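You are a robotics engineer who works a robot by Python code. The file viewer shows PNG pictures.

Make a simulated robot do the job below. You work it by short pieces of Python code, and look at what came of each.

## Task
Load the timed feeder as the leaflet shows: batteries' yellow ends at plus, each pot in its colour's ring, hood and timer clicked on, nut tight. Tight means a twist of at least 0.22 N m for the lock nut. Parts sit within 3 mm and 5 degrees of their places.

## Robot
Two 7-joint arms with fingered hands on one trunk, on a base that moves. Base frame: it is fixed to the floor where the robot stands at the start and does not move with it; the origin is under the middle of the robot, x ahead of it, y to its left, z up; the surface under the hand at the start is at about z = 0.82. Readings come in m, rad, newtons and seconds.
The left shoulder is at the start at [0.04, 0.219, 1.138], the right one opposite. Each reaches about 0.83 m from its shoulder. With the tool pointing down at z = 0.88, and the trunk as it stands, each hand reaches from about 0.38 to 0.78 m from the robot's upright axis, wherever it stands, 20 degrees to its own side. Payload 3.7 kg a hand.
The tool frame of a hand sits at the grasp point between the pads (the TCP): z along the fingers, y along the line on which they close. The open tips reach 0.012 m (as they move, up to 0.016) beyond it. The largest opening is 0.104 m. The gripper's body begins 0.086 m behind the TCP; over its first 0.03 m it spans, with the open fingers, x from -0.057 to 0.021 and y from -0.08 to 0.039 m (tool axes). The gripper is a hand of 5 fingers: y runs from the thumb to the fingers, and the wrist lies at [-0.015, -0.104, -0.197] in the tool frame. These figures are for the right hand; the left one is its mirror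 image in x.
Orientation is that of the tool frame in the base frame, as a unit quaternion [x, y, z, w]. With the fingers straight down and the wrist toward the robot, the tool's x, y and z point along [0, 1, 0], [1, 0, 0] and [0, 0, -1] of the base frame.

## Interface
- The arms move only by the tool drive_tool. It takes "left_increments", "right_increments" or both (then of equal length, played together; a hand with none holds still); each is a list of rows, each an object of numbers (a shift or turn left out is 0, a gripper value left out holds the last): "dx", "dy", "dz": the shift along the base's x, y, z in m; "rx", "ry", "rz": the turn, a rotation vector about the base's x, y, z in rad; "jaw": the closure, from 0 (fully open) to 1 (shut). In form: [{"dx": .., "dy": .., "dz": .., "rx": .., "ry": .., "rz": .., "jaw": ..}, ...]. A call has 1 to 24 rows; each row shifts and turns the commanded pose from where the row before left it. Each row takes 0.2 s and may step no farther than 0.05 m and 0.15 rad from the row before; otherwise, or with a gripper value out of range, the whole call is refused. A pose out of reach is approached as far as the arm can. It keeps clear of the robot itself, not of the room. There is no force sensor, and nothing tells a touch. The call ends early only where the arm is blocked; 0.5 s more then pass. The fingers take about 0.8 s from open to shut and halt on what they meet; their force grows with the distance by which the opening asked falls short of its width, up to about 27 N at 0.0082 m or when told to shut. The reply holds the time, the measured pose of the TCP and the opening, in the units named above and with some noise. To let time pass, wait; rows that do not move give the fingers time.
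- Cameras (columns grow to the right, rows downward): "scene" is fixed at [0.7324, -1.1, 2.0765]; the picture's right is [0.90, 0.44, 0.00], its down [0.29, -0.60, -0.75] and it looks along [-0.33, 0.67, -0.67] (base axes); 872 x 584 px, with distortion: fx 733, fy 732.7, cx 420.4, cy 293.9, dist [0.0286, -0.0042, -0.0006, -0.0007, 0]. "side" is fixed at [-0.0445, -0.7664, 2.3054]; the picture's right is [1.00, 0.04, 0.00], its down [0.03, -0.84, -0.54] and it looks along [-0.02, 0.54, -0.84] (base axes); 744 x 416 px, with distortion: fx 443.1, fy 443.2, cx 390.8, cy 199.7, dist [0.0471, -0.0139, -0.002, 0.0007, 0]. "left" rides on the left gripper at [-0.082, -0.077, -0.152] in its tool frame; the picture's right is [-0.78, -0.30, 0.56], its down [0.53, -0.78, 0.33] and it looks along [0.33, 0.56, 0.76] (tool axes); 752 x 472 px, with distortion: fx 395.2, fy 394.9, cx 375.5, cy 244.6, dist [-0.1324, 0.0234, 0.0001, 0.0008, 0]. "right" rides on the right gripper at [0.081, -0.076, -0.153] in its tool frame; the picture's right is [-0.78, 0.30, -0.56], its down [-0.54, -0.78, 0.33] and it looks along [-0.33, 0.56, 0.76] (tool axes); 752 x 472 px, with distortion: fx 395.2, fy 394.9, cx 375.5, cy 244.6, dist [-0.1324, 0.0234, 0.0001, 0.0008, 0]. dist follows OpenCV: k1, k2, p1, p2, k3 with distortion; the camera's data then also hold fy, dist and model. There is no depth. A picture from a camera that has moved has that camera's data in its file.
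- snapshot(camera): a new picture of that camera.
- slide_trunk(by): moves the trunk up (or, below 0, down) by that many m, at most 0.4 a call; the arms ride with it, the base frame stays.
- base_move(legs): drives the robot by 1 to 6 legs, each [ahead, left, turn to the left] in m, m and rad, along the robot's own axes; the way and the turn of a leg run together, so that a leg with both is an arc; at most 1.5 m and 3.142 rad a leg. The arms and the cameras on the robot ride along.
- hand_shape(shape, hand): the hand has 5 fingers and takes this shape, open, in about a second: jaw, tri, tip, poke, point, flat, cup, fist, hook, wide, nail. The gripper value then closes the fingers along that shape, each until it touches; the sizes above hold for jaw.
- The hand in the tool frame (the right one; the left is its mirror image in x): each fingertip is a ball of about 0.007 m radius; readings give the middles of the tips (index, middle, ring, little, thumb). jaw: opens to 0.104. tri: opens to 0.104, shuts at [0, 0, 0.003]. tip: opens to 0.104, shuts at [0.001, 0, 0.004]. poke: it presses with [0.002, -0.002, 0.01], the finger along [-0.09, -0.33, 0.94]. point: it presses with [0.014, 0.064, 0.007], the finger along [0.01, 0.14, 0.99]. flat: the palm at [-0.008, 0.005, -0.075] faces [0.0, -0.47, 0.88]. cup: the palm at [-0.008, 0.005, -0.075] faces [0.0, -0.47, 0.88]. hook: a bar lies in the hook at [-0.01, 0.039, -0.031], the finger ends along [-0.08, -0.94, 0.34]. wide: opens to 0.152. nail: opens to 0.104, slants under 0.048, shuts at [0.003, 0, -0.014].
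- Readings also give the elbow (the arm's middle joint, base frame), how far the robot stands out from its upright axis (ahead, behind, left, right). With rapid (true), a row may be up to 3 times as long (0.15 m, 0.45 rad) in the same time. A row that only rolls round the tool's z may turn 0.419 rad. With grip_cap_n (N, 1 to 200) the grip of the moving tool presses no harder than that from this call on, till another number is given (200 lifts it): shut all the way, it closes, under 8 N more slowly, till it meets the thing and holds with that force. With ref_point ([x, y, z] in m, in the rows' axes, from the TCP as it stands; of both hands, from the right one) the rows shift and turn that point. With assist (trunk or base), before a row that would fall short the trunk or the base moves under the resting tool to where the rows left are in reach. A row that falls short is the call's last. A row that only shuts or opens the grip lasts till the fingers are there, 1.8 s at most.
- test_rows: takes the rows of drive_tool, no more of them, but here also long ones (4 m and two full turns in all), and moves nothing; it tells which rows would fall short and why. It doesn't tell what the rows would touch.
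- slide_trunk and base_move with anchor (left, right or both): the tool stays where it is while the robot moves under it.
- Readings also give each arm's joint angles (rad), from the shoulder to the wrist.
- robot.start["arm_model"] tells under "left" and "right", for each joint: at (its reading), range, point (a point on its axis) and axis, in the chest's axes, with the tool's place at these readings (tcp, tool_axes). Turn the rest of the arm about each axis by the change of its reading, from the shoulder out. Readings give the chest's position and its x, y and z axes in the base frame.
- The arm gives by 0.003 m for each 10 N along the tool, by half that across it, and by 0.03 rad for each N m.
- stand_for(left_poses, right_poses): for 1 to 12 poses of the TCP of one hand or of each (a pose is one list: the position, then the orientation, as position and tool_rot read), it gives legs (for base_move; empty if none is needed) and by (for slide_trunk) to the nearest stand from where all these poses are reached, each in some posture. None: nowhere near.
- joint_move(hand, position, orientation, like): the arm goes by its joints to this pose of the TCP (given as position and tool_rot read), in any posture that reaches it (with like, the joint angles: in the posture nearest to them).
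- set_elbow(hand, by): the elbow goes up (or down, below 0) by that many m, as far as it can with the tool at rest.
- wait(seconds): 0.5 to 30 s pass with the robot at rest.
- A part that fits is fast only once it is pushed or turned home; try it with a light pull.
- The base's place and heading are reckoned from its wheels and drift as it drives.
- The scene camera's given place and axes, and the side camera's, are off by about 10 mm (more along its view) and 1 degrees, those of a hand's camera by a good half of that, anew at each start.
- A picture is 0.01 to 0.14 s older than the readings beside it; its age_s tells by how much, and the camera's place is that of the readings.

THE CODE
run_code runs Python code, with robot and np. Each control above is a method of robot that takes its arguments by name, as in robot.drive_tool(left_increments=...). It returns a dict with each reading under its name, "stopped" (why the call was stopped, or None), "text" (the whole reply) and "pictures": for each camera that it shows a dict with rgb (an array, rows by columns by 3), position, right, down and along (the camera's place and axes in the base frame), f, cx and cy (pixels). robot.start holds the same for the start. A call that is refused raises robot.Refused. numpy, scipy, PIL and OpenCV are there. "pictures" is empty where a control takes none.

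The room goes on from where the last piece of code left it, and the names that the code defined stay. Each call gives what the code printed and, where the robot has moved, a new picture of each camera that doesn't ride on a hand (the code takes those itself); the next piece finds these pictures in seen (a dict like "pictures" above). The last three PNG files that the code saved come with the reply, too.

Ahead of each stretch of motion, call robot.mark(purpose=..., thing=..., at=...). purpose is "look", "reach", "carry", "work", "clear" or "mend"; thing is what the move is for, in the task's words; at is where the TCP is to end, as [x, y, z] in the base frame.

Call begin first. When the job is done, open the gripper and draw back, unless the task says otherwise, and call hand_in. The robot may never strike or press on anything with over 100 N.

Request:
begin()

```text
The code runs in /workdir/runs/start0.
t: 0.0
left_position: [0.5664, 0.1644, 1.1407]
left_tool_rot: [0.706, 0.708, -0.001, -0.001]
left_opening: 0.1034
left_shape: jaw
left_fingertips: [[-0.0053, 0.0581, 0.0032], [0.0114, 0.0587, 0.0041], [0.0283, 0.0593, 0.0006], [0.0433, 0.0568, -0.0186], [-0.0006, -0.059, 0.0019]]
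left_joint angles: [1.513, 0.454, -0.756, 1.532, 0.885, -1.915, 0.689]
left_elbow: [0.3296, 0.3449, 1.135]
right_position: [0.4379, -0.2241, 1.1404]
right_tool_rot: [0.707, 0.707, 0.001, -0.001]
right_opening: 0.1035
right_shape: jaw
right_fingertips: [[0.0058, 0.0579, 0.0037], [-0.0113, 0.059, 0.0046], [-0.0275, 0.0581, -0.0002], [-0.0431, 0.0565, -0.0185], [-0.0003, -0.0587, 0.0018]]
right_joint angles: [1.52, 0.833, -0.733, 2.039, 1.265, -2.004, 0.946]
right_elbow: [0.2638, -0.4435, 1.1414]
trunk travel left (down, up): [-0.375, 0.096]
robot x, y, heading: [-0.0005, 0.0018, -0.001]
stands out: [0.643, 0.359, 0.424, 0.523]
chest position: [0.0029, -0.0011, 1.1368]
chest axes: [[1.0, 0.0, -0.0024], [0.0, 1.0, 0.0005], [0.0024, -0.0005, 1.0]]
at 0 s; pictures: scene, side
```

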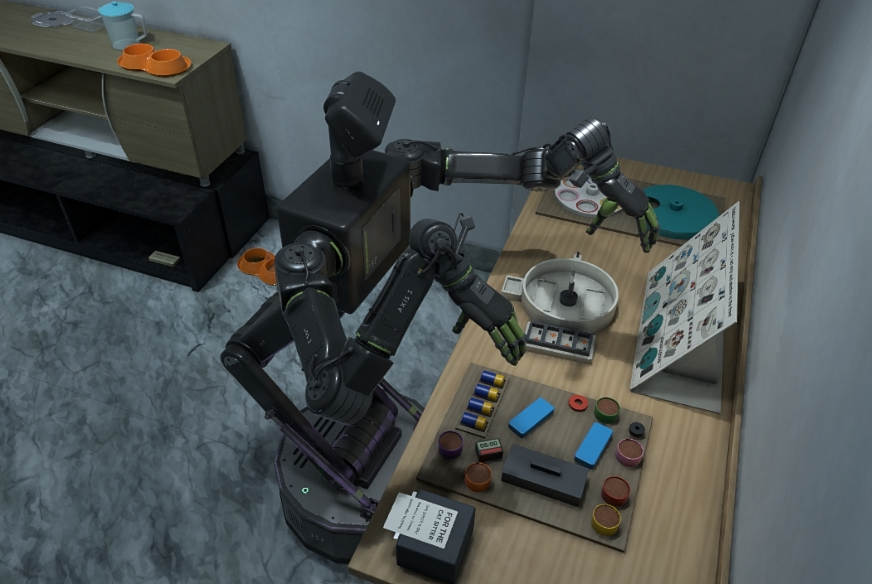

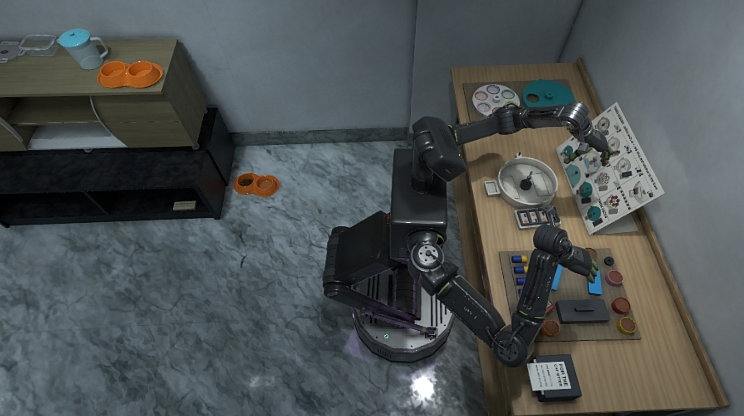

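```python
import numpy as np, cv2, os
from PIL import Image
print(robot.start.keys())
print(robot.start['arm_model'])
P={}
for c in ['scene','side','left','right']:
    r=robot.snapshot(camera=c)
    p=r['pictures'][c]; P[c]=p
    print(c,{k:v for k,v in p.items() if k!='rgb'})
    Image.fromarray(p['rgb']).save(f'{c}0.png')
def up(p,box,s,name):
    x0,y0,x1,y1=box
    im=p['rgb'][y0:y1,x0:x1]
    im=cv2.resize(im,None,fx=s,fy=s,interpolation=cv2.INTER_CUBIC)
    Image.fromarray(im).save(name)
up(P['scene'],(480,150,780,430),4,'a.png')
Image.fromarray(P['left']['rgb']).save('left0.png')
Image.fromarray(P['right']['rgb']).save('right0.png')
print(os.getcwd())
```

```text
dict_keys(['stopped', 'text', 't', 'left_position', 'left_tool_rot', 'left_opening', 'left_shape', 'left_fingertips', 'left_joint angles', 'left_elbow', 'right_position', 'right_tool_rot', 'right_opening', 'right_shape', 'right_fingertips', 'right_joint angles', 'right_elbow', 'trunk travel left (down, up)', 'robot x, y, heading', 'stands out', 'chest position', 'chest axes', 'pictures', 'arm_model'])
{'left': {'at': [1.5125, 0.45309, -0.75555, 1.53275, 0.88488, -1.9148, 0.6901], 'range': [[-1.15192, 2.96706], [-0.40143, 2.56563], [-2.56563, 2.56563], [0.03491, 2.51327], [-2.86234, 2.86234], [-2.00713, 2.00713], [-3.00197, 3.00197]], 'point': [[0.0373, 0.1511, 0.0006], [0.0373, 0.2197, 0.0006], [0.1227, 0.2613, -0.0042], [0.3288, 0.3462, -0.0012], [0.3816, 0.2993, 0.0636], [0.4561, 0.18, 0.2045], [0.4894, 0.18, 0.1607]], 'axis': [[0.0, -1.0, 0.0005], [0.0559, 0.0005, 0.9984], [-0.8977, -0.4378, 0.0504], [0.2798, -0.6547, -0.7021], [-0.3744, 0.599, -0.7078], [-0.5069, -0.7714, -0.3848], [-0.6048, 0.0002, 0.7964]], 'slides': [False, False, False, False, False, False, False], 'tcp': [0.5613, 0.165, 0.0076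], 'tool_axes': [[-0.0002, 1.0, -0.0003], [1.0, 0.0002, 0.0037], [0.0037, -0.0003, -1.0]]}, 'right': {'at': [1.52001, 0.83182, -0.73234, 2.03924, 1.26624, -2.00294, 0.94597], 'range': [[-1.15192, 2.96706], [-0.40143, 2.56563], [-2.56563, 2.56563], [0.03491, 2.51327], [-2.86234, 2.86234], [-2.00713, 2.00713], [-3.00197, 3.00197]], 'point': [[0.0373, -0.1501, 0.0007], [0.0373, -0.2186, 0.0008], [0.1013, -0.289, -0.0023], [0.2612, -0.4441, 0.0049], [0.2938, -0.3843, 0.0723], [0.3275, -0.2377, 0.2028], [0.3608, -0.2377, 0.1591]], 'axis': [[0.0, -1.0, 0.0005], [-0.0484, -0.0005, -0.9988], [0.6727, -0.7392, -0.0323], [-0.5166, -0.5005, 0.6947], [0.1689, 0.7358, 0.6557], [0.6458, -0.5852, 0.4904], [0.6054, 0.0011, -0.7959]], 'slides': [False, False, False, False, False, False, False], 'tcp': [0.4328, -0.2225, 0.0061], 'tool_axes': [[-0.0004, 1.0, 0.001], [1.0, 0.0004, 0.0045], [0.0045, 0.001, -1.0]]}}
scene {'position': array([ 0.7324, -1.1   ,  2.0765]), 'right': array([0.8974, 0.4413, 0.    ]), 'down': array([ 0.2939, -0.5976, -0.746 ]), 'along': array([-0.3292,  0.6694, -0.6659]), 'f': 733.0, 'cx': 420.4, 'cy': 293.9, 'fy': 732.7, 'dist': array([ 0.0286, -0.0042, -0.0006, -0.0007,  0.    ]), 'model': 'radial', 'age_s': 0.12}
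side {'position': array([-0.0445, -0.7664,  2.3054]), 'right': array([0.9992, 0.0388, 0.    ]), 'down': array([ 0.0326, -0.8398, -0.5419]), 'along': array([-0.021 ,  0.5415, -0.8404]), 'f': 443.1, 'cx': 390.8, 'cy': 199.7, 'fy': 443.2, 'dist': array([ 0.0471, -0.0139, -0.002 ,  0.0007,  0.    ]), 'model': 'radial', 'age_s': 0.121}
left {'position': array([0.4903, 0.0828, 1.2936]), 'right': array([-0.2967, -0.7752, -0.5577]), 'down': array([-0.777 ,  0.5355, -0.331 ]), 'along': array([ 0.5553,  0.3352, -0.7612]), 'f': 395.2, 'cx': 375.5, 'cy': 244.6, 'fy': 394.9, 'dist': array([-1.324e-01,  2.340e-02,  1.000e-04,  8.000e-04,  0.000e+00]), 'model': 'radial', 'age_s': 0.107}
right {'position': array([ 0.3622, -0.1424,  1.2929]), 'right': array([ 0.2959, -0.7773,  0.5553]), 'down': array([-0.7765, -0.5343, -0.3341]), 'along': array([ 0.5564, -0.3323, -0.7616]), 'f': 395.2, 'cx': 375.5, 'cy': 244.6, 'fy': 394.9, 'dist': array([-1.324e-01,  2.340e-02,  1.000e-04,  8.000e-04,  0.000e+00]), 'model': 'radial', 'age_s': 0.098}
/workdir/runs/start0
at 0 s; pictures: a.png, left0.png, right0.png
```

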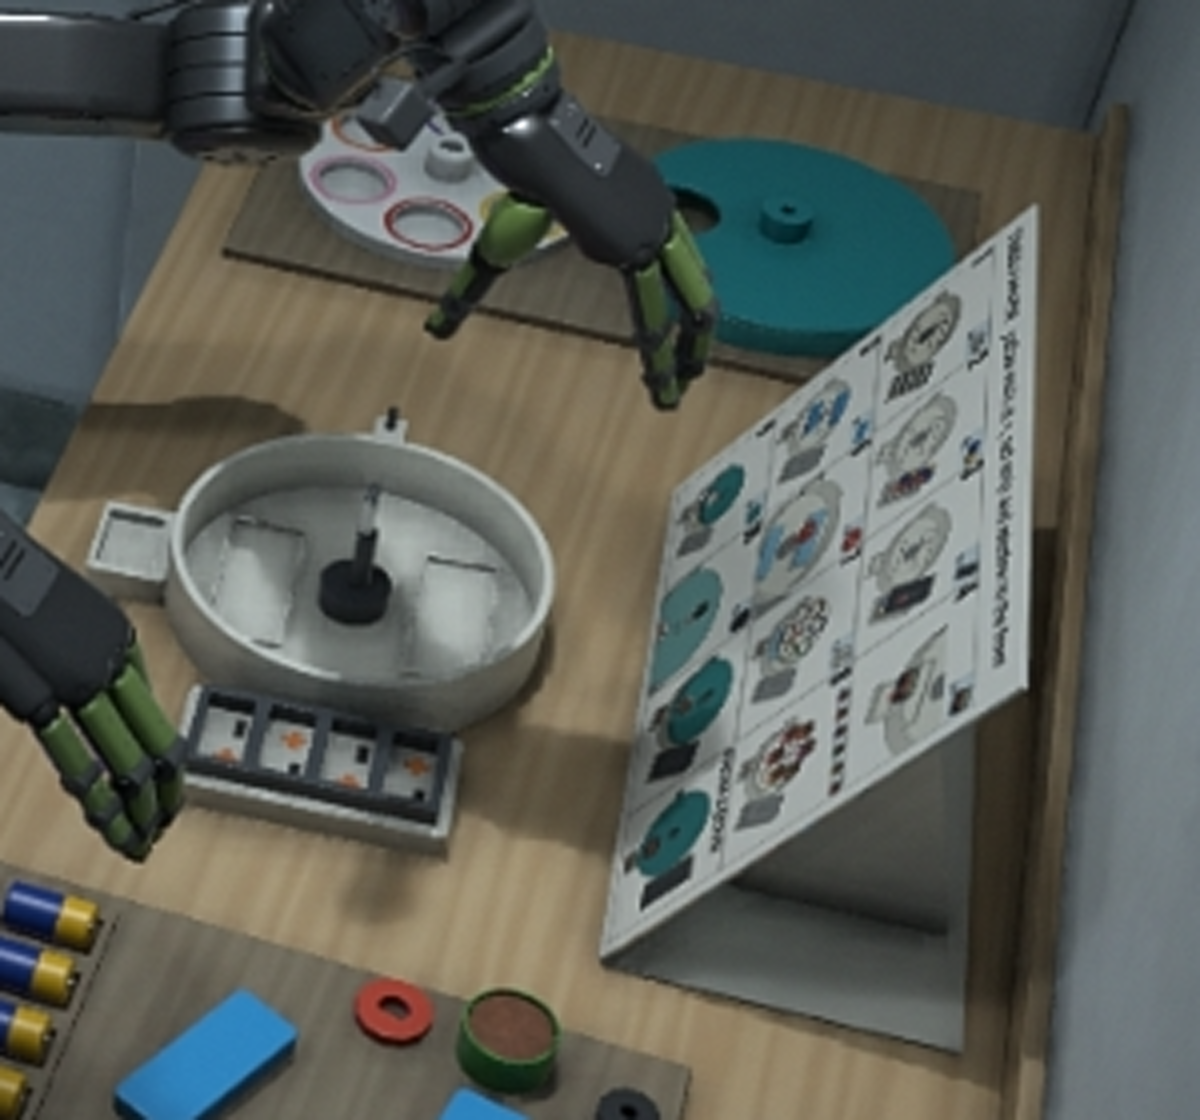

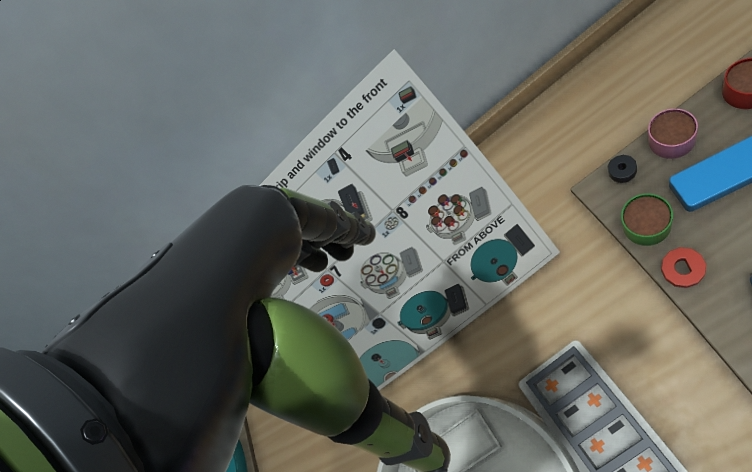

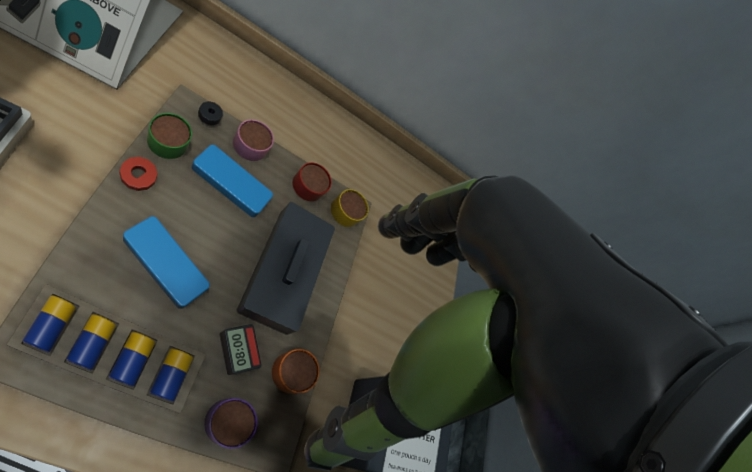

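```python
from scipy.spatial.transform import Rotation as Rot
def K(p): return np.array([[p['f'],0,p['cx']],[0,p['fy'],p['cy']],[0,0,1.]])
def Rc(p):
    R=np.array([p['right'],p['down'],p['along']],float)
    u,s,vt=np.linalg.svd(R); return u@vt
def proj(p,X):
    X=np.atleast_2d(np.asarray(X,float))
    Xc=(X-p['position'])@Rc(p).T
    uv,_=cv2.projectPoints(Xc.reshape(-1,1,3),np.zeros(3),np.zeros(3),K(p),np.array(p['dist'],float))
    return uv.reshape(-1,2)
def ray(p,uv):
    uv=np.atleast_2d(np.asarray(uv,float))
    n=cv2.undistortPointsIter(uv.reshape(-1,1,2),K(p),np.array(p['dist'],float),None,None,(3,50,1e-9)).reshape(-1,2)
    d=np.c_[n,np.ones(len(n))]@Rc(p)
    return d/np.linalg.norm(d,axis=1)[:,None]
def onz(p,uv,z):
    d=ray(p,uv); t=(z-p['position'][2])/d[:,2]
    return p['position']+d*t[:,None]
def tri(*obs):
    A=np.zeros((3,3));b=np.zeros(3)
    for p,uv in obs:
        d=ray(p,uv)[0];M=np.eye(3)-np.outer(d,d);A+=M;b+=M@p['position']
    X=np.linalg.solve(A,b)
    return X,[np.round(proj(p,X)[0]-uv,1) for p,uv in obs]
def rect(p,O,U,V,w,h,name=None):
    a,b=np.meshgrid((np.arange(w)+.5)/w,(np.arange(h)+.5)/h)
    X=np.array(O)+a[...,None]*np.array(U)+b[...,None]*np.array(V)
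    uv=proj(p,X.reshape(-1,3)).reshape(h,w,2).astype(np.float32)
    im=cv2.remap(p['rgb'],uv[...,0],uv[...,1],cv2.INTER_CUBIC)
    if name: Image.fromarray(im).save(name)
    return im
np.set_printoptions(precision=4,suppress=True)
TR=tri((P['scene'],(737,321.5)),(P['left'],(394,50)),(P['side'],(664,192)))
BR=tri((P['scene'],(630,390)),(P['left'],(560,254)),(P['side'],(589,234)),(P['right'],(117,88)))
TL=tri((P['scene'],(739,201.5)),(P['side'],(617,103)))
print(TR,BR,TL)
O=TL[0];U=TR[0]-TL[0];V=BR[0]-TR[0]
# average several frames
def avg(c,n=8):
    ps=[robot.snapshot(camera=c)['pictures'][c] for i in range(n)]
    q=dict(ps[-1]); q['rgb']=np.round(np.mean([x['rgb'].astype(float) for x in ps],0)).astype(np.uint8)
    for k in ['position','right','down','along']: q[k]=np.mean([x[k] for x in ps],0)
    return q
for c in P: P[c]=avg(c)
for c,n in [('scene','a.png'),('left','b.png'),('side','c.png')]:
    rect(P[c],O-.05*U-.05*V,U*1.1,V*1.1,1300,950,n)
```

```text
(array([0.825 , 0.0941, 1.076 ]), [array([-3.7,  3.1]), array([-4.1, -0.9]), array([ 1.3, -1.2])]) (array([0.6729, 0.0694, 0.8234]), [array([-2. ,  1.9]), array([ 0. , -3.9]), array([ 1. , -1.4]), array([-3.7,  1.2])]) (array([0.7648, 0.4943, 1.0881]), [array([-4. ,  3.9]), array([ 2.2, -2.8])])
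at 0 s; pictures: a.png, b.png, c.png
```

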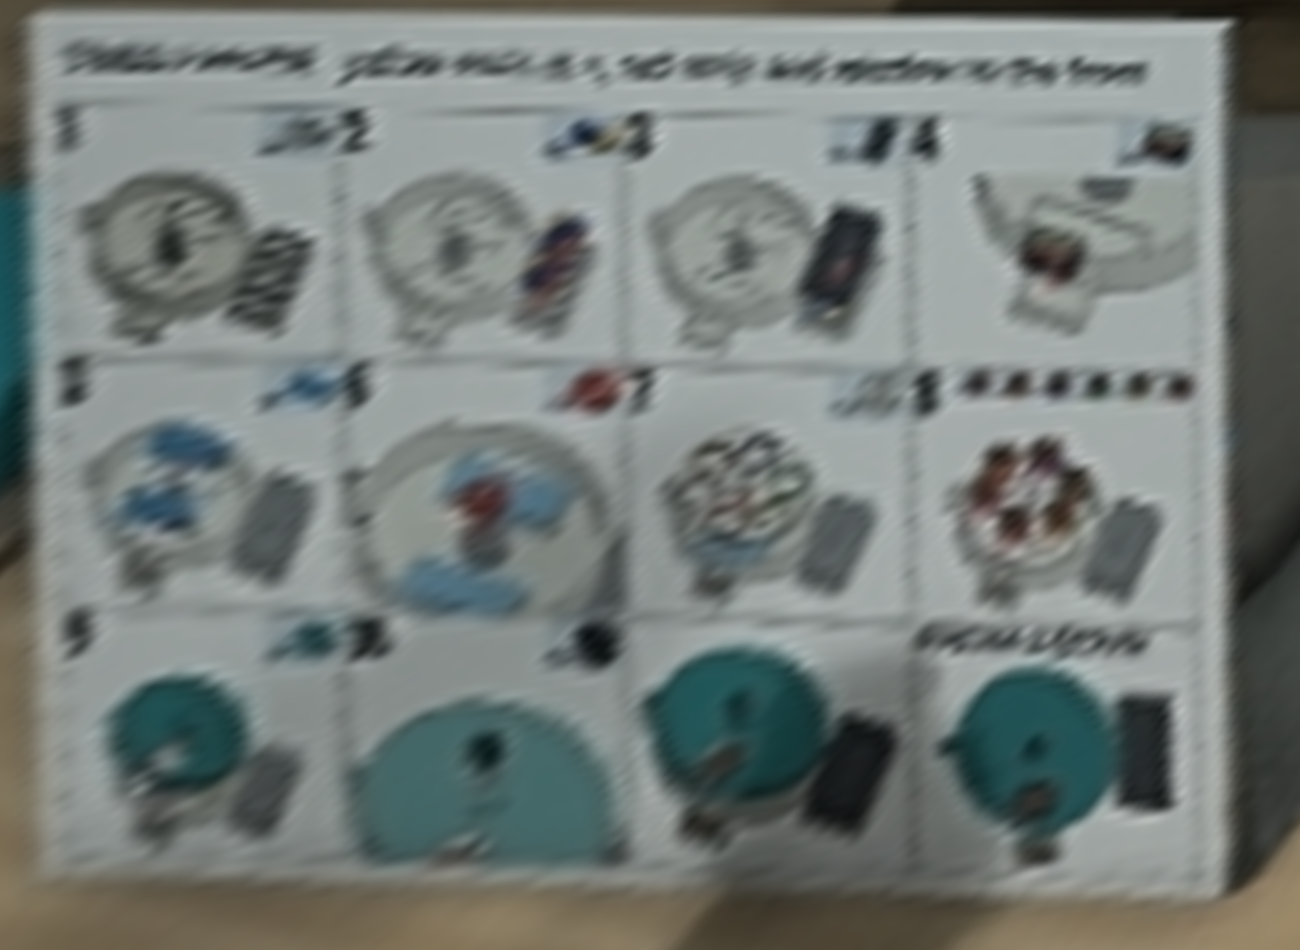

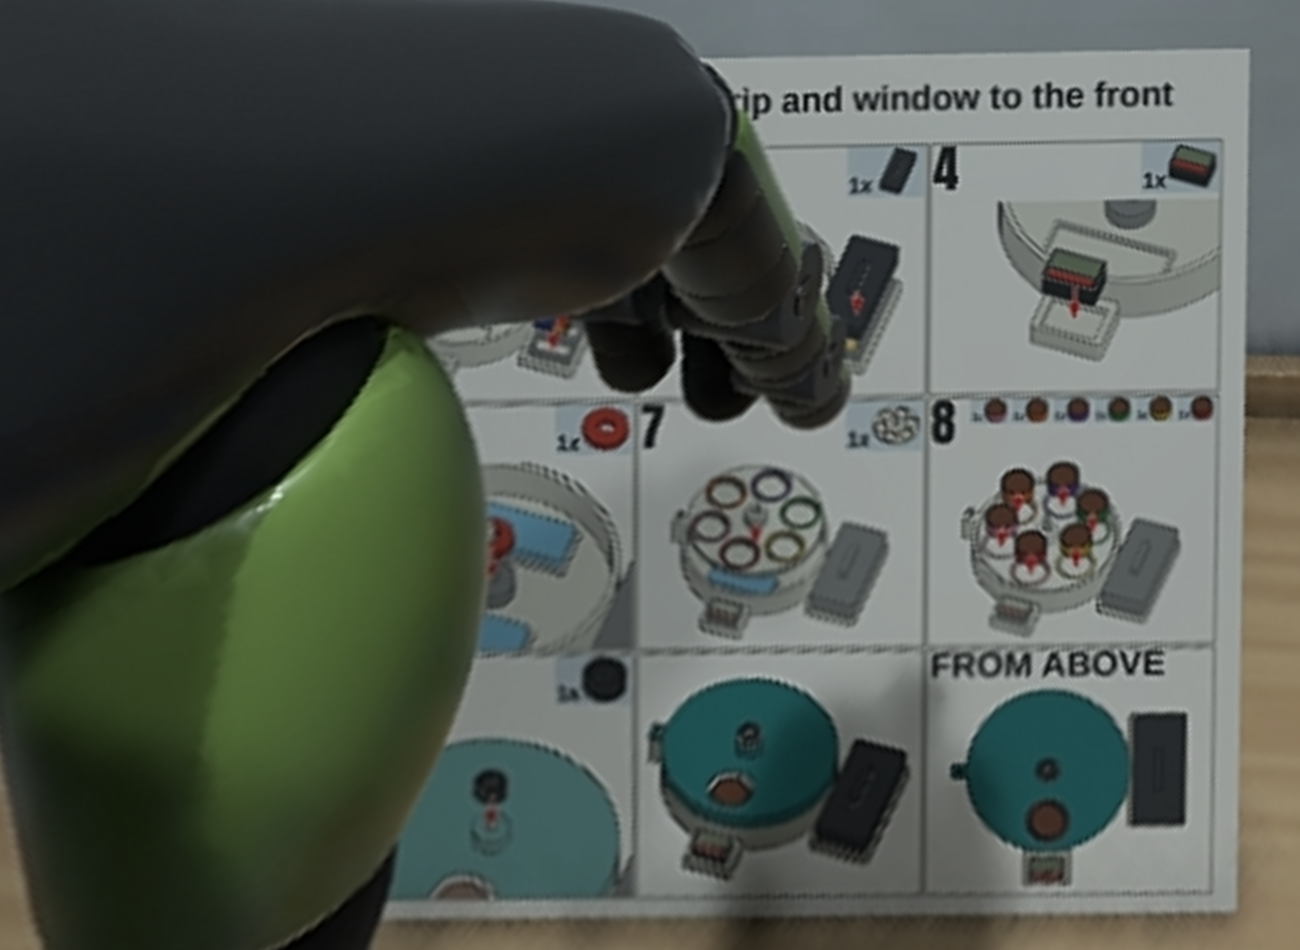

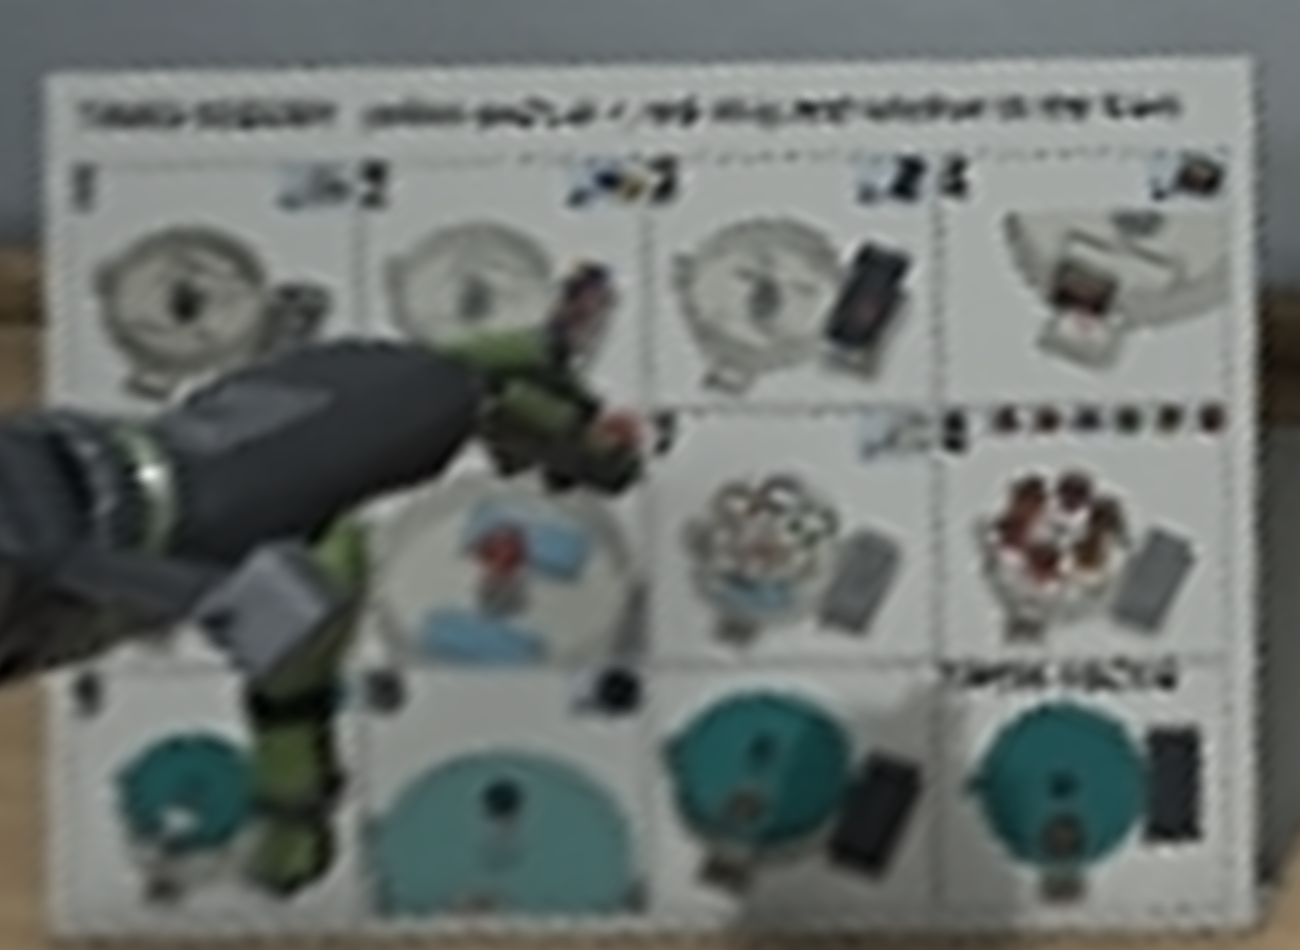

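```python
def top(p,x0,x1,y0,y1,z,res,name=None,grid=0.05):
    # picture up = +x, picture right = -y
    w=int(round((y1-y0)/res));h=int(round((x1-x0)/res))
    im=rect(p,[x1,y1,z],[0,y0-y1,0],[x0-x1,0,0],w,h).copy()
    if grid:
        for x in np.arange(np.ceil(x0/grid-1e-6)*grid,x1,grid):
            r=int(round((x1-x)/res)); cv2.line(im,(0,r),(12,r),(255,255,0),1); cv2.putText(im,f'{x:.2f}',(14,r+4),0,.4,(255,255,0),1)
            for y in np.arange(np.ceil(y0/grid-1e-6)*grid,y1,grid):
                c=int(round((y1-y)/res)); cv2.drawMarker(im,(c,r),(255,255,0),0,5,1)
        for y in np.arange(np.ceil(y0/grid-1e-6)*grid,y1,grid):
            c=int(round((y1-y)/res)); cv2.line(im,(c,0),(c,12),(255,255,0),1); cv2.putText(im,f'{y:.2f}',(c-15,24),0,.4,(255,255,0),1)
    if name: Image.fromarray(im).save(name)
    return im
top(P['scene'],0.2,0.9,-0.6,0.8,0.825,0.001,'a.png')
top(P['right'],0.25,0.8,-0.5,0.1,0.825,0.0005,'b.png')
up(P['scene'],(400,350,680,570),5,'c.png')
```

```text
at 0 s; pictures: a.png, b.png, c.png
```

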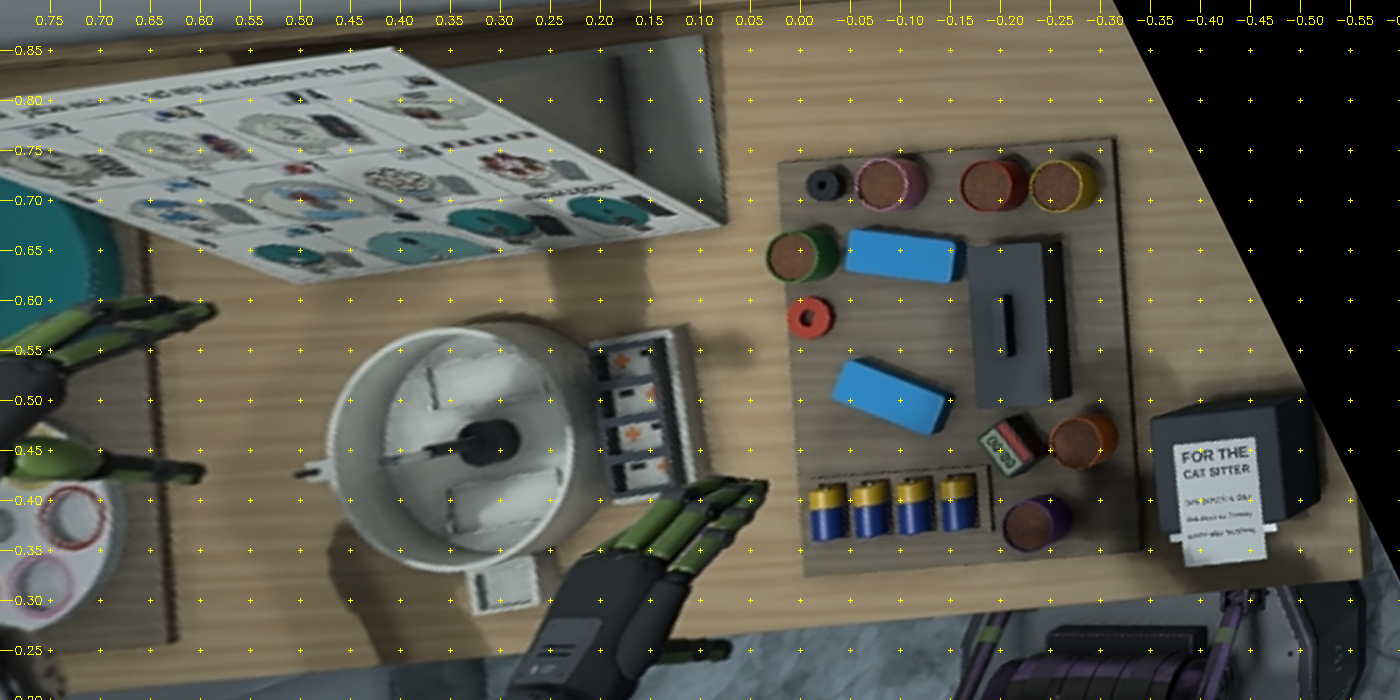

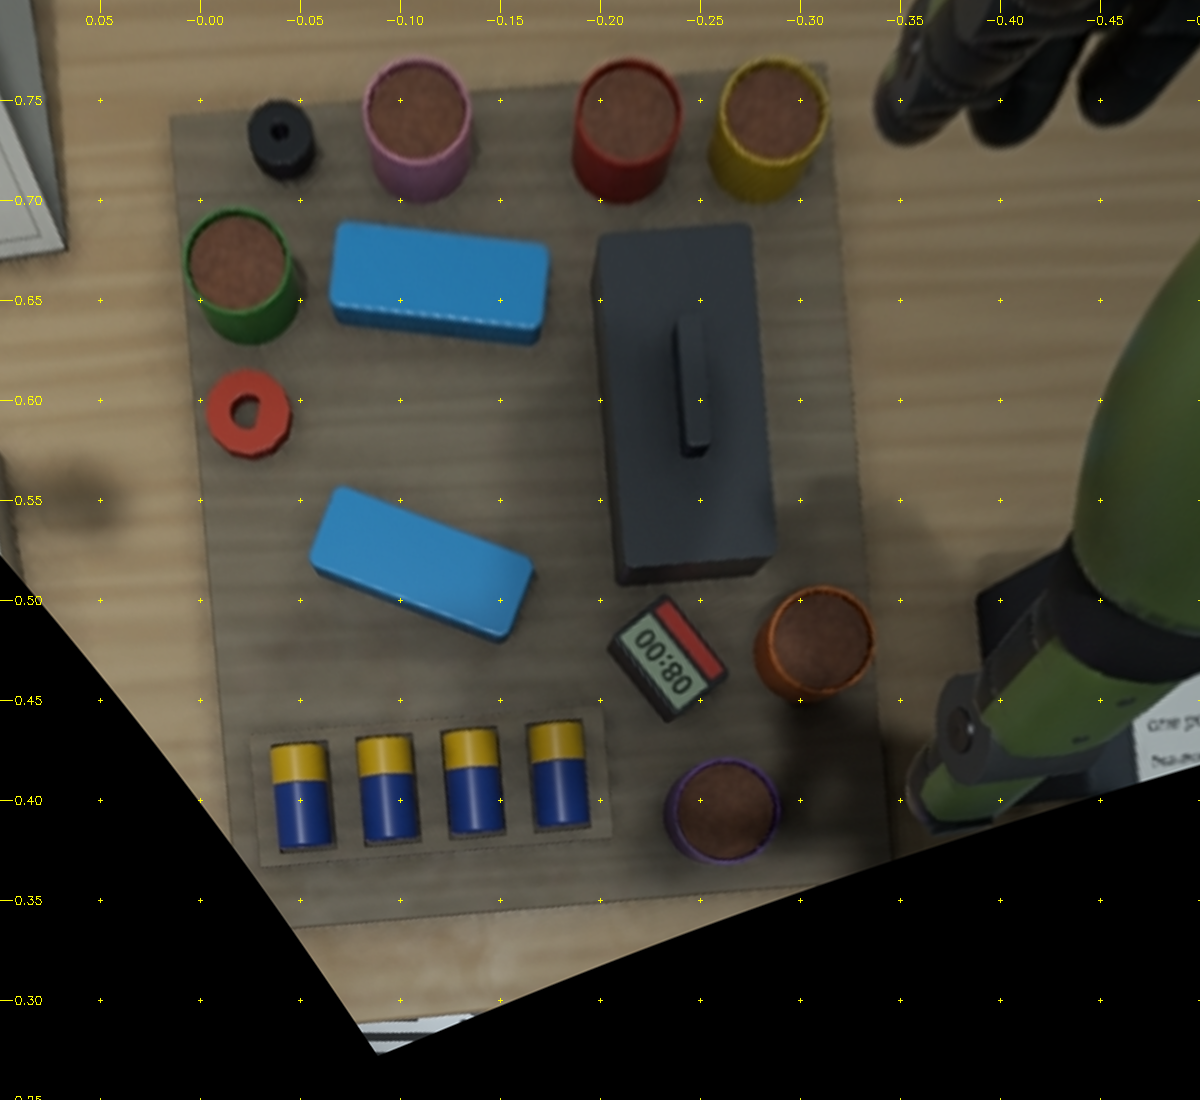

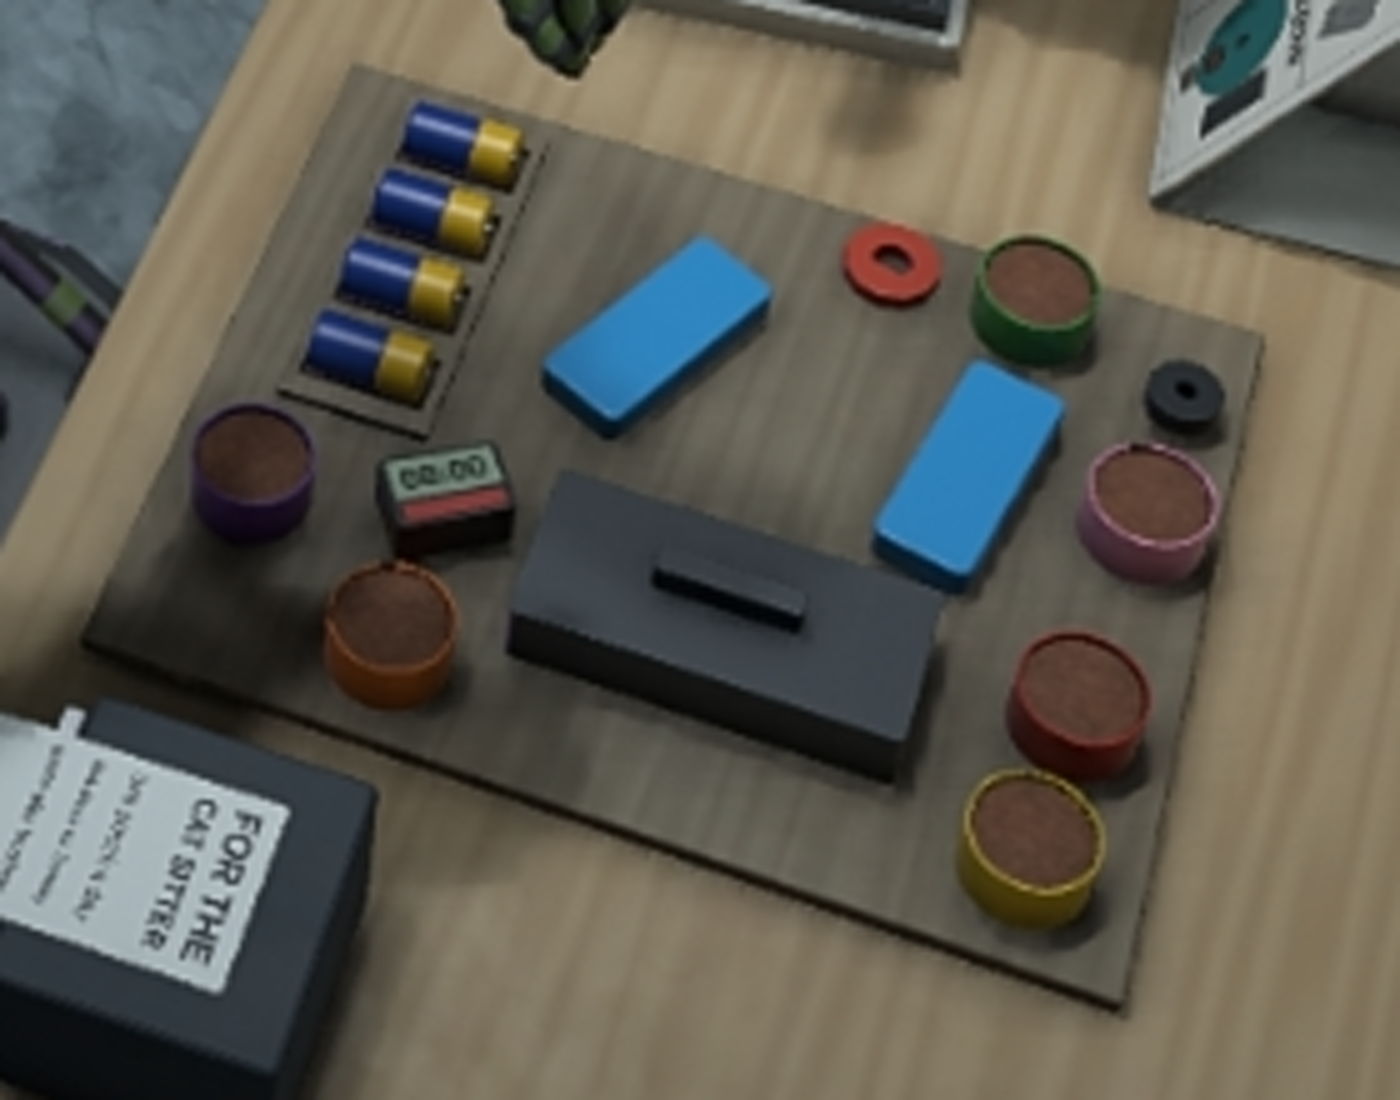

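```python
up(P['scene'],(495,245,630,370),9,'a.png')
up(P['left'],(370,320,720,472),4,'b.png')
up(P['side'],(440,60,640,250),6,'c.png')
rs=[robot.snapshot(camera='right') for i in range(12)]
for k in ['right_position','right_tool_rot','robot x, y, heading','chest position','right_joint angles']:
    a=np.array([r[k] for r in rs]); print(k,a.mean(0),a.std(0))
a=np.array([r['pictures']['right']['position'] for r in rs]);print(a.mean(0),a.std(0))
a=np.array([r['pictures']['right']['along'] for r in rs]);print(a.mean(0),a.std(0))
print(rs[0]['text']); print(rs[0]['right_position'])
```

```text
Traceback (most recent call last):
  File "code4", line 7, in <module>
    a=np.array([r[k] for r in rs]); print(k,a.mean(0),a.std(0))
                ~^^^
KeyError: 'right_position'
at 0 s; pictures: a.png, b.png, c.png
```

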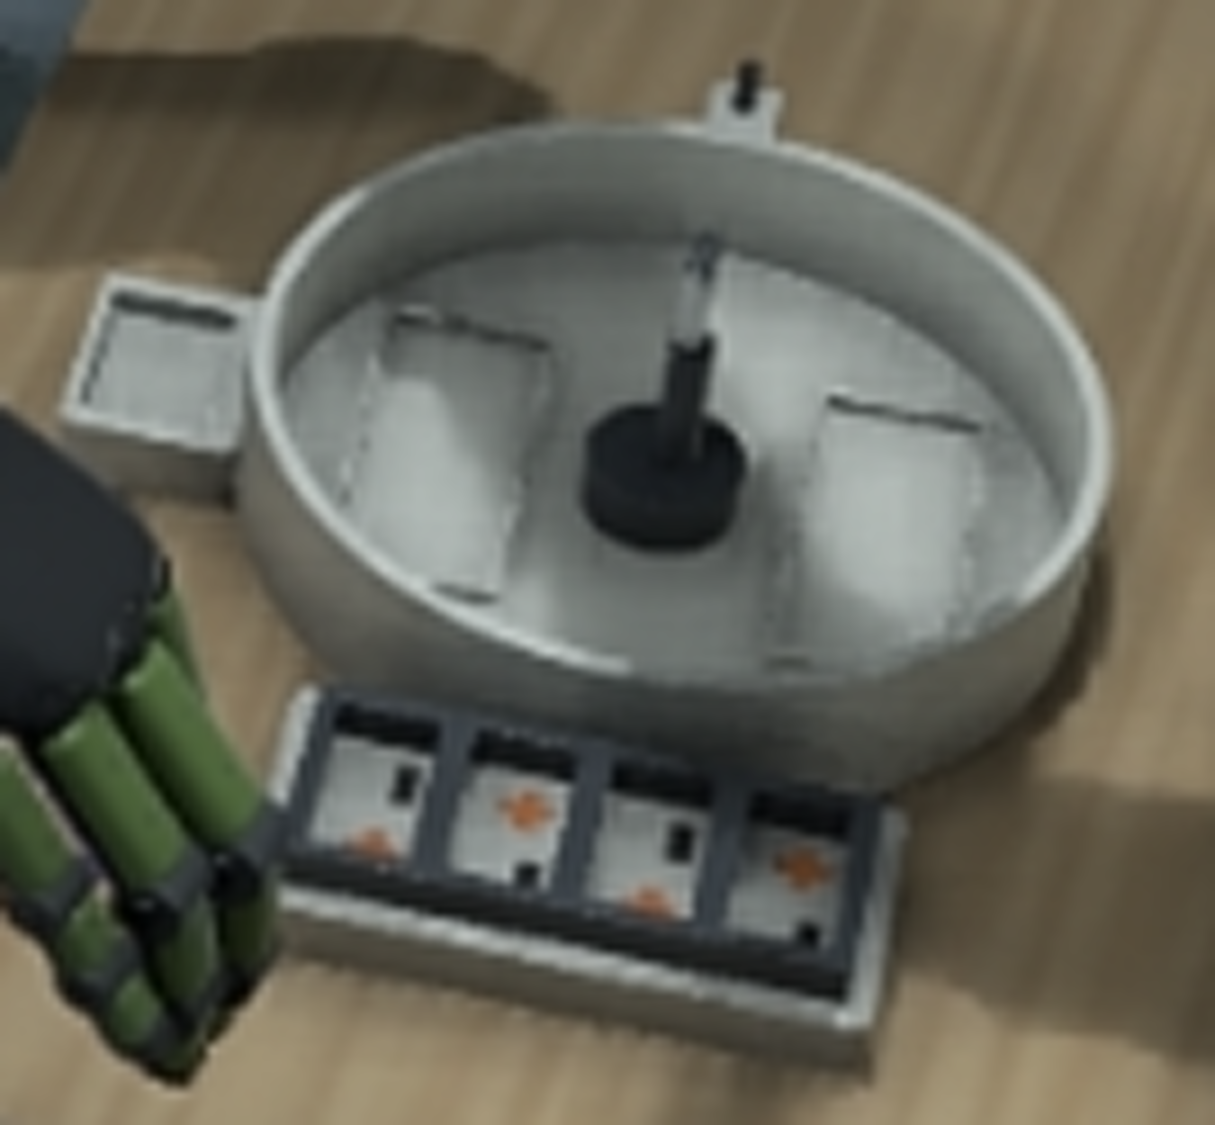

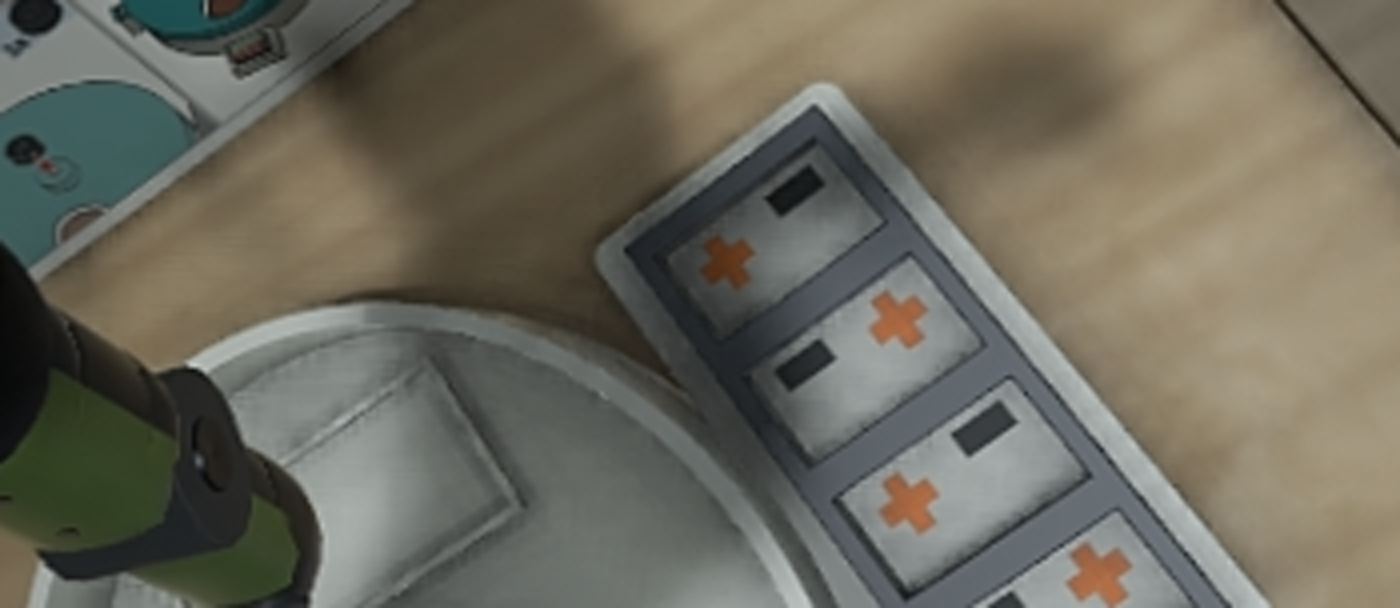

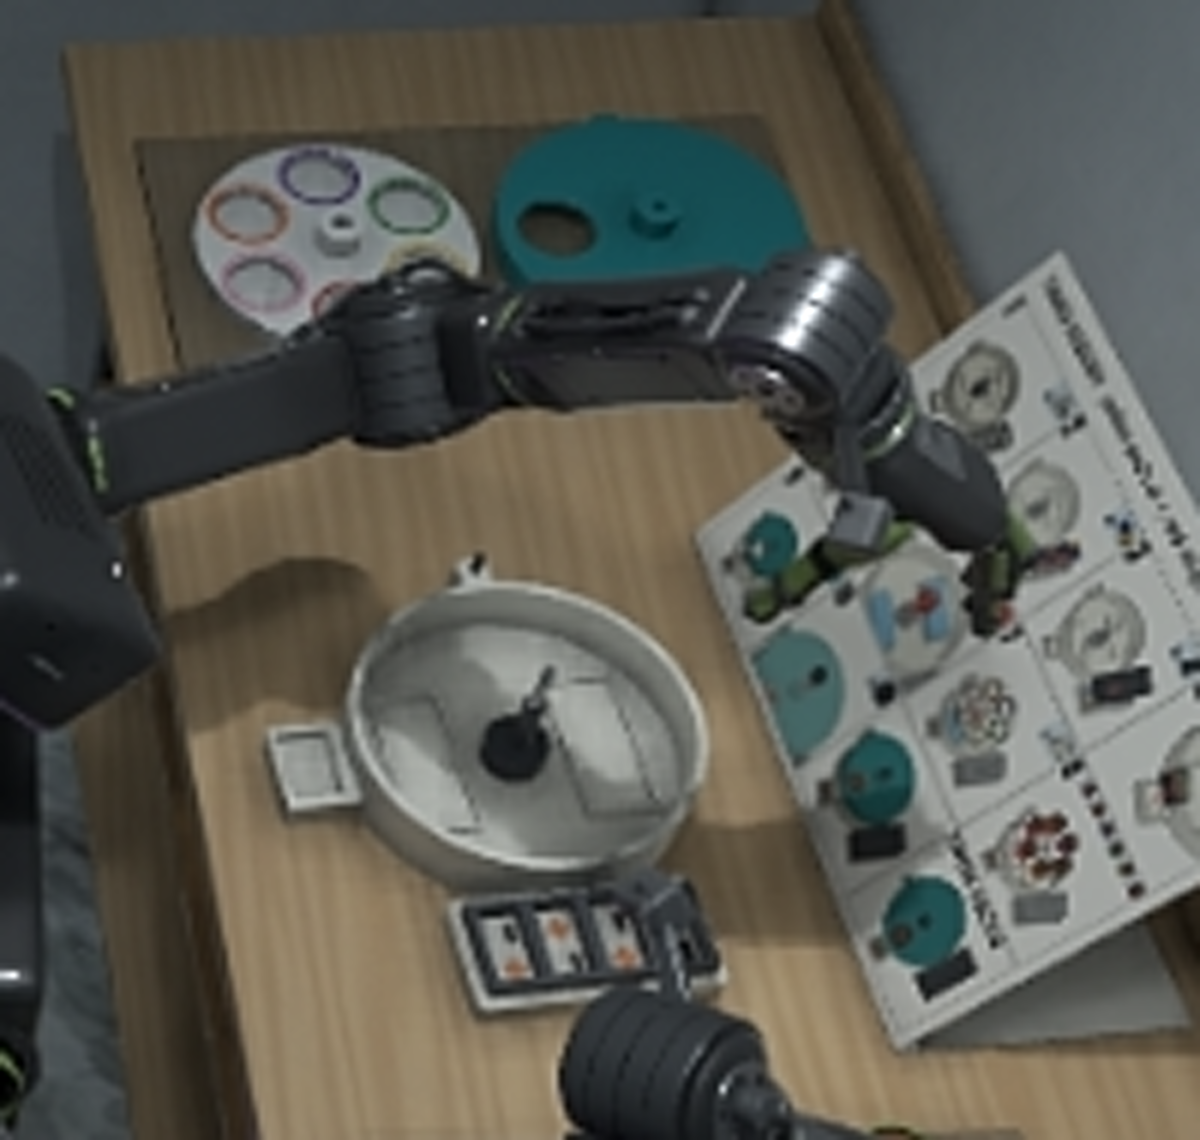

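```python
print(rs[0].keys(), rs[0]['text'])
for k in ['position','right','along']:
    a=np.array([r['pictures']['right'][k] for r in rs]);print(k,a.mean(0),a.std(0))
print(np.std([r['pictures']['right']['rgb'].astype(float) for r in rs],0).mean())
AM=robot.start['arm_model']
def fk(h,q,full=False):
    m=AM[h];R=np.eye(3);t=np.zeros(3);pts=[];axs=[]
    for i in range(7):
        a=np.array(m['axis'][i]);a=a/np.linalg.norm(a);p=np.array(m['point'][i])
        pts.append(R@p+t);axs.append(R@a)
        Ri=Rot.from_rotvec(a*(q[i]-m['at'][i])).as_matrix()
        t=t+R@(p-Ri@p);R=R@Ri
    T0=np.array(m['tool_axes']).T
    pos=R@np.array(m['tcp'])+t;Rt=R@T0
    return (pos,Rt,np.array(pts),np.array(axs)) if full else (pos,Rt)
def Ryaw(deg): # tool down, yaw 0 = wrist toward robot
    return Rot.from_euler('z',deg,degrees=True).as_matrix()@np.array([[0,1,0],[1,0,0],[0,0,-1.]]).T
def ik(h,pos,R,q0,it=80):
    lo,hi=np.array(AM[h]['range']).T;q=np.array(q0,float)
    for i in range(it):
        p,Rt,pts,axs=fk(h,q,True)
        e=np.r_[pos-p,0.3*Rot.from_matrix(R@Rt.T).as_rotvec()]
        if np.linalg.norm(e)<3e-4:break
        J=np.vstack([np.cross(axs,p-pts).T,0.3*axs.T])
        act=np.ones(7,bool)
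        for k in range(3):
            Ja=J*act
            dq=Ja.T@np.linalg.solve(Ja@Ja.T+1e-4*np.eye(6),e)
            bad=((q<=lo+.02)&(dq<0))|((q>=hi-.02)&(dq>0))
            if not bad.any():break
            act&=~bad
        s=np.abs(dq).max()
        if s>.3:dq*=.3/s
        q=np.clip(q+dq,lo+.02,hi-.02)
    return q,np.linalg.norm(e)
def yawrange(h,P_,base,cz=1.137,yaws=range(-180,181,15)):
    # base=(x,y,heading deg)
    Rb=Rot.from_euler('z',base[2],degrees=True).as_matrix()
    pos=Rb.T@(np.array(P_)-[base[0],base[1],cz])
    out={}
    y0=int(np.clip(round((np.degrees(np.arctan2(pos[1]-(0.219 if h=='left' else -.219),pos[0]))+base[2]+(-30 if h=='left' else 30))/15)*15,-180,180))
    q0,e=ik(h,pos,Rb.T@Ryaw(y0),AM[h]['at'],200)
    for sg in (1,-1):
        q=q0.copy()
        for k in range(0,14):
            y=y0+sg*15*k
            q,e=ik(h,pos,Rb.T@Ryaw(y),q)
            if e<1e-3: out[y]=q.copy()
            elif k>1 : break
    return (min(out),max(out)) if out else None
T={'bat1':(0.405,-0.045,.845),'bat4':(0.415,-0.175,.845),'bayN':(0.43,0.135,.865),'bayF':(0.54,0.145,.865),'hood':(0.585,-0.235,.865),'timer':(0.465,-0.23,.84),'sock':(0.315,0.28,.86),'ice1':(0.52,-0.105,.835),'ice2':(0.65,-0.115,.835),'iceN':(0.41,0.29,.84),'iceF':(0.53,0.30,.84),'washer':(0.59,-0.02,.83),'shaft':(0.47,0.295,.93),'yellow':(0.72,-0.275,.845),'nut':(0.725,-0.035,.835),'carou':(0.38,0.76,.86),'lid':(0.61,0.78,.86)}
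for base in [(0,0,0),(0,0.15,0),(0.05,0.22,0)]:
    print(base)
    for k,v in T.items(): print('  ',k,'R',yawrange('right',v,base),'L',yawrange('left',v,base))
```

```text
dict_keys(['stopped', 'text', 'taken', 'pictures']) taken
position [ 0.3622 -0.1424  1.2929] [0. 0. 0.]
right [ 0.2959 -0.7773  0.5553] [0. 0. 0.]
along [ 0.5564 -0.3323 -0.7616] [0. 0. 0.]
3.4002189217561143
(0, 0, 0)
   bat1 R (-75, 240) L (-240, 75)
   bat4 R (-90, 225) L (-135, 15)
   bayN R (-45, 150) L (-240, 90)
   bayF R (-30, 105) L (-150, 150)
   hood R (-120, 105) L None
   timer R (-105, 210) L (-105, -15)
   sock R (45, 120) L (-210, -30)
   ice1 R (-135, 195) L (-120, 45)
   ice2 R (-60, 75) L None
   iceN R (45, 90) L (-210, 105)
   iceF R None L (-150, 165)
   washer R (-75, 90) L (-90, 60)
   shaft R None L (-195, 135)
   yellow R None L None
   nut R None L None
   carou R None L (0, 120)
   lid R None L None
(0, 0.15, 0)
   bat1 R (-90, 225) L (-135, 15)
   bat4 R (-105, 210) L None
   bayN R (-105, 240) L (-240, 105)
   bayF R (-90, 135) L (-120, 90)
   hood R (-120, 75) L None
   timer R (-135, 180) L None
   sock R (-30, 210) L (-240, -60)
   ice1 R (-150, 180) L (-60, -45)
   ice2 R (-90, 60) L None
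   iceN R (-45, 165) L (-240, 75)
   iceF R (-15, 105) L (-180, 135)
   washer R (-105, 105) L (-60, -15)
   shaft R (-30, 135) L (-210, 120)
   yellow R None L None
   nut R (-30, 15) L None
   carou R None L (-75, 195)
   lid R None L (30, 60)
(0.05, 0.22, 0)
   bat1 R (-90, 225) L (-120, -30)
   bat4 R (-120, 195) L None
   bayN R (-75, 240) L (-240, 75)
   bayF R (-120, 210) L (-150, 75)
   hood R (-150, 75) L None
   timer R (-135, 180) L None
   sock R (-30, 270) L (-255, -75)
   ice1 R (-120, 195) L None
   ice2 R (-120, 75) L None
   iceN R (-60, 255) L (-240, 60)
   iceF R (-75, 150) L (-210, 120)
   washer R (-165, 135) L (-60, -45)
   shaft R (-90, 210) L (-240, 105)
   yellow R (0, 0) L None
   nut R (-75, 45) L None
   carou R None L (-165, 150)
   lid R None L (-30, 105)
at 0 s; pictures: none, as the robot has not moved
```

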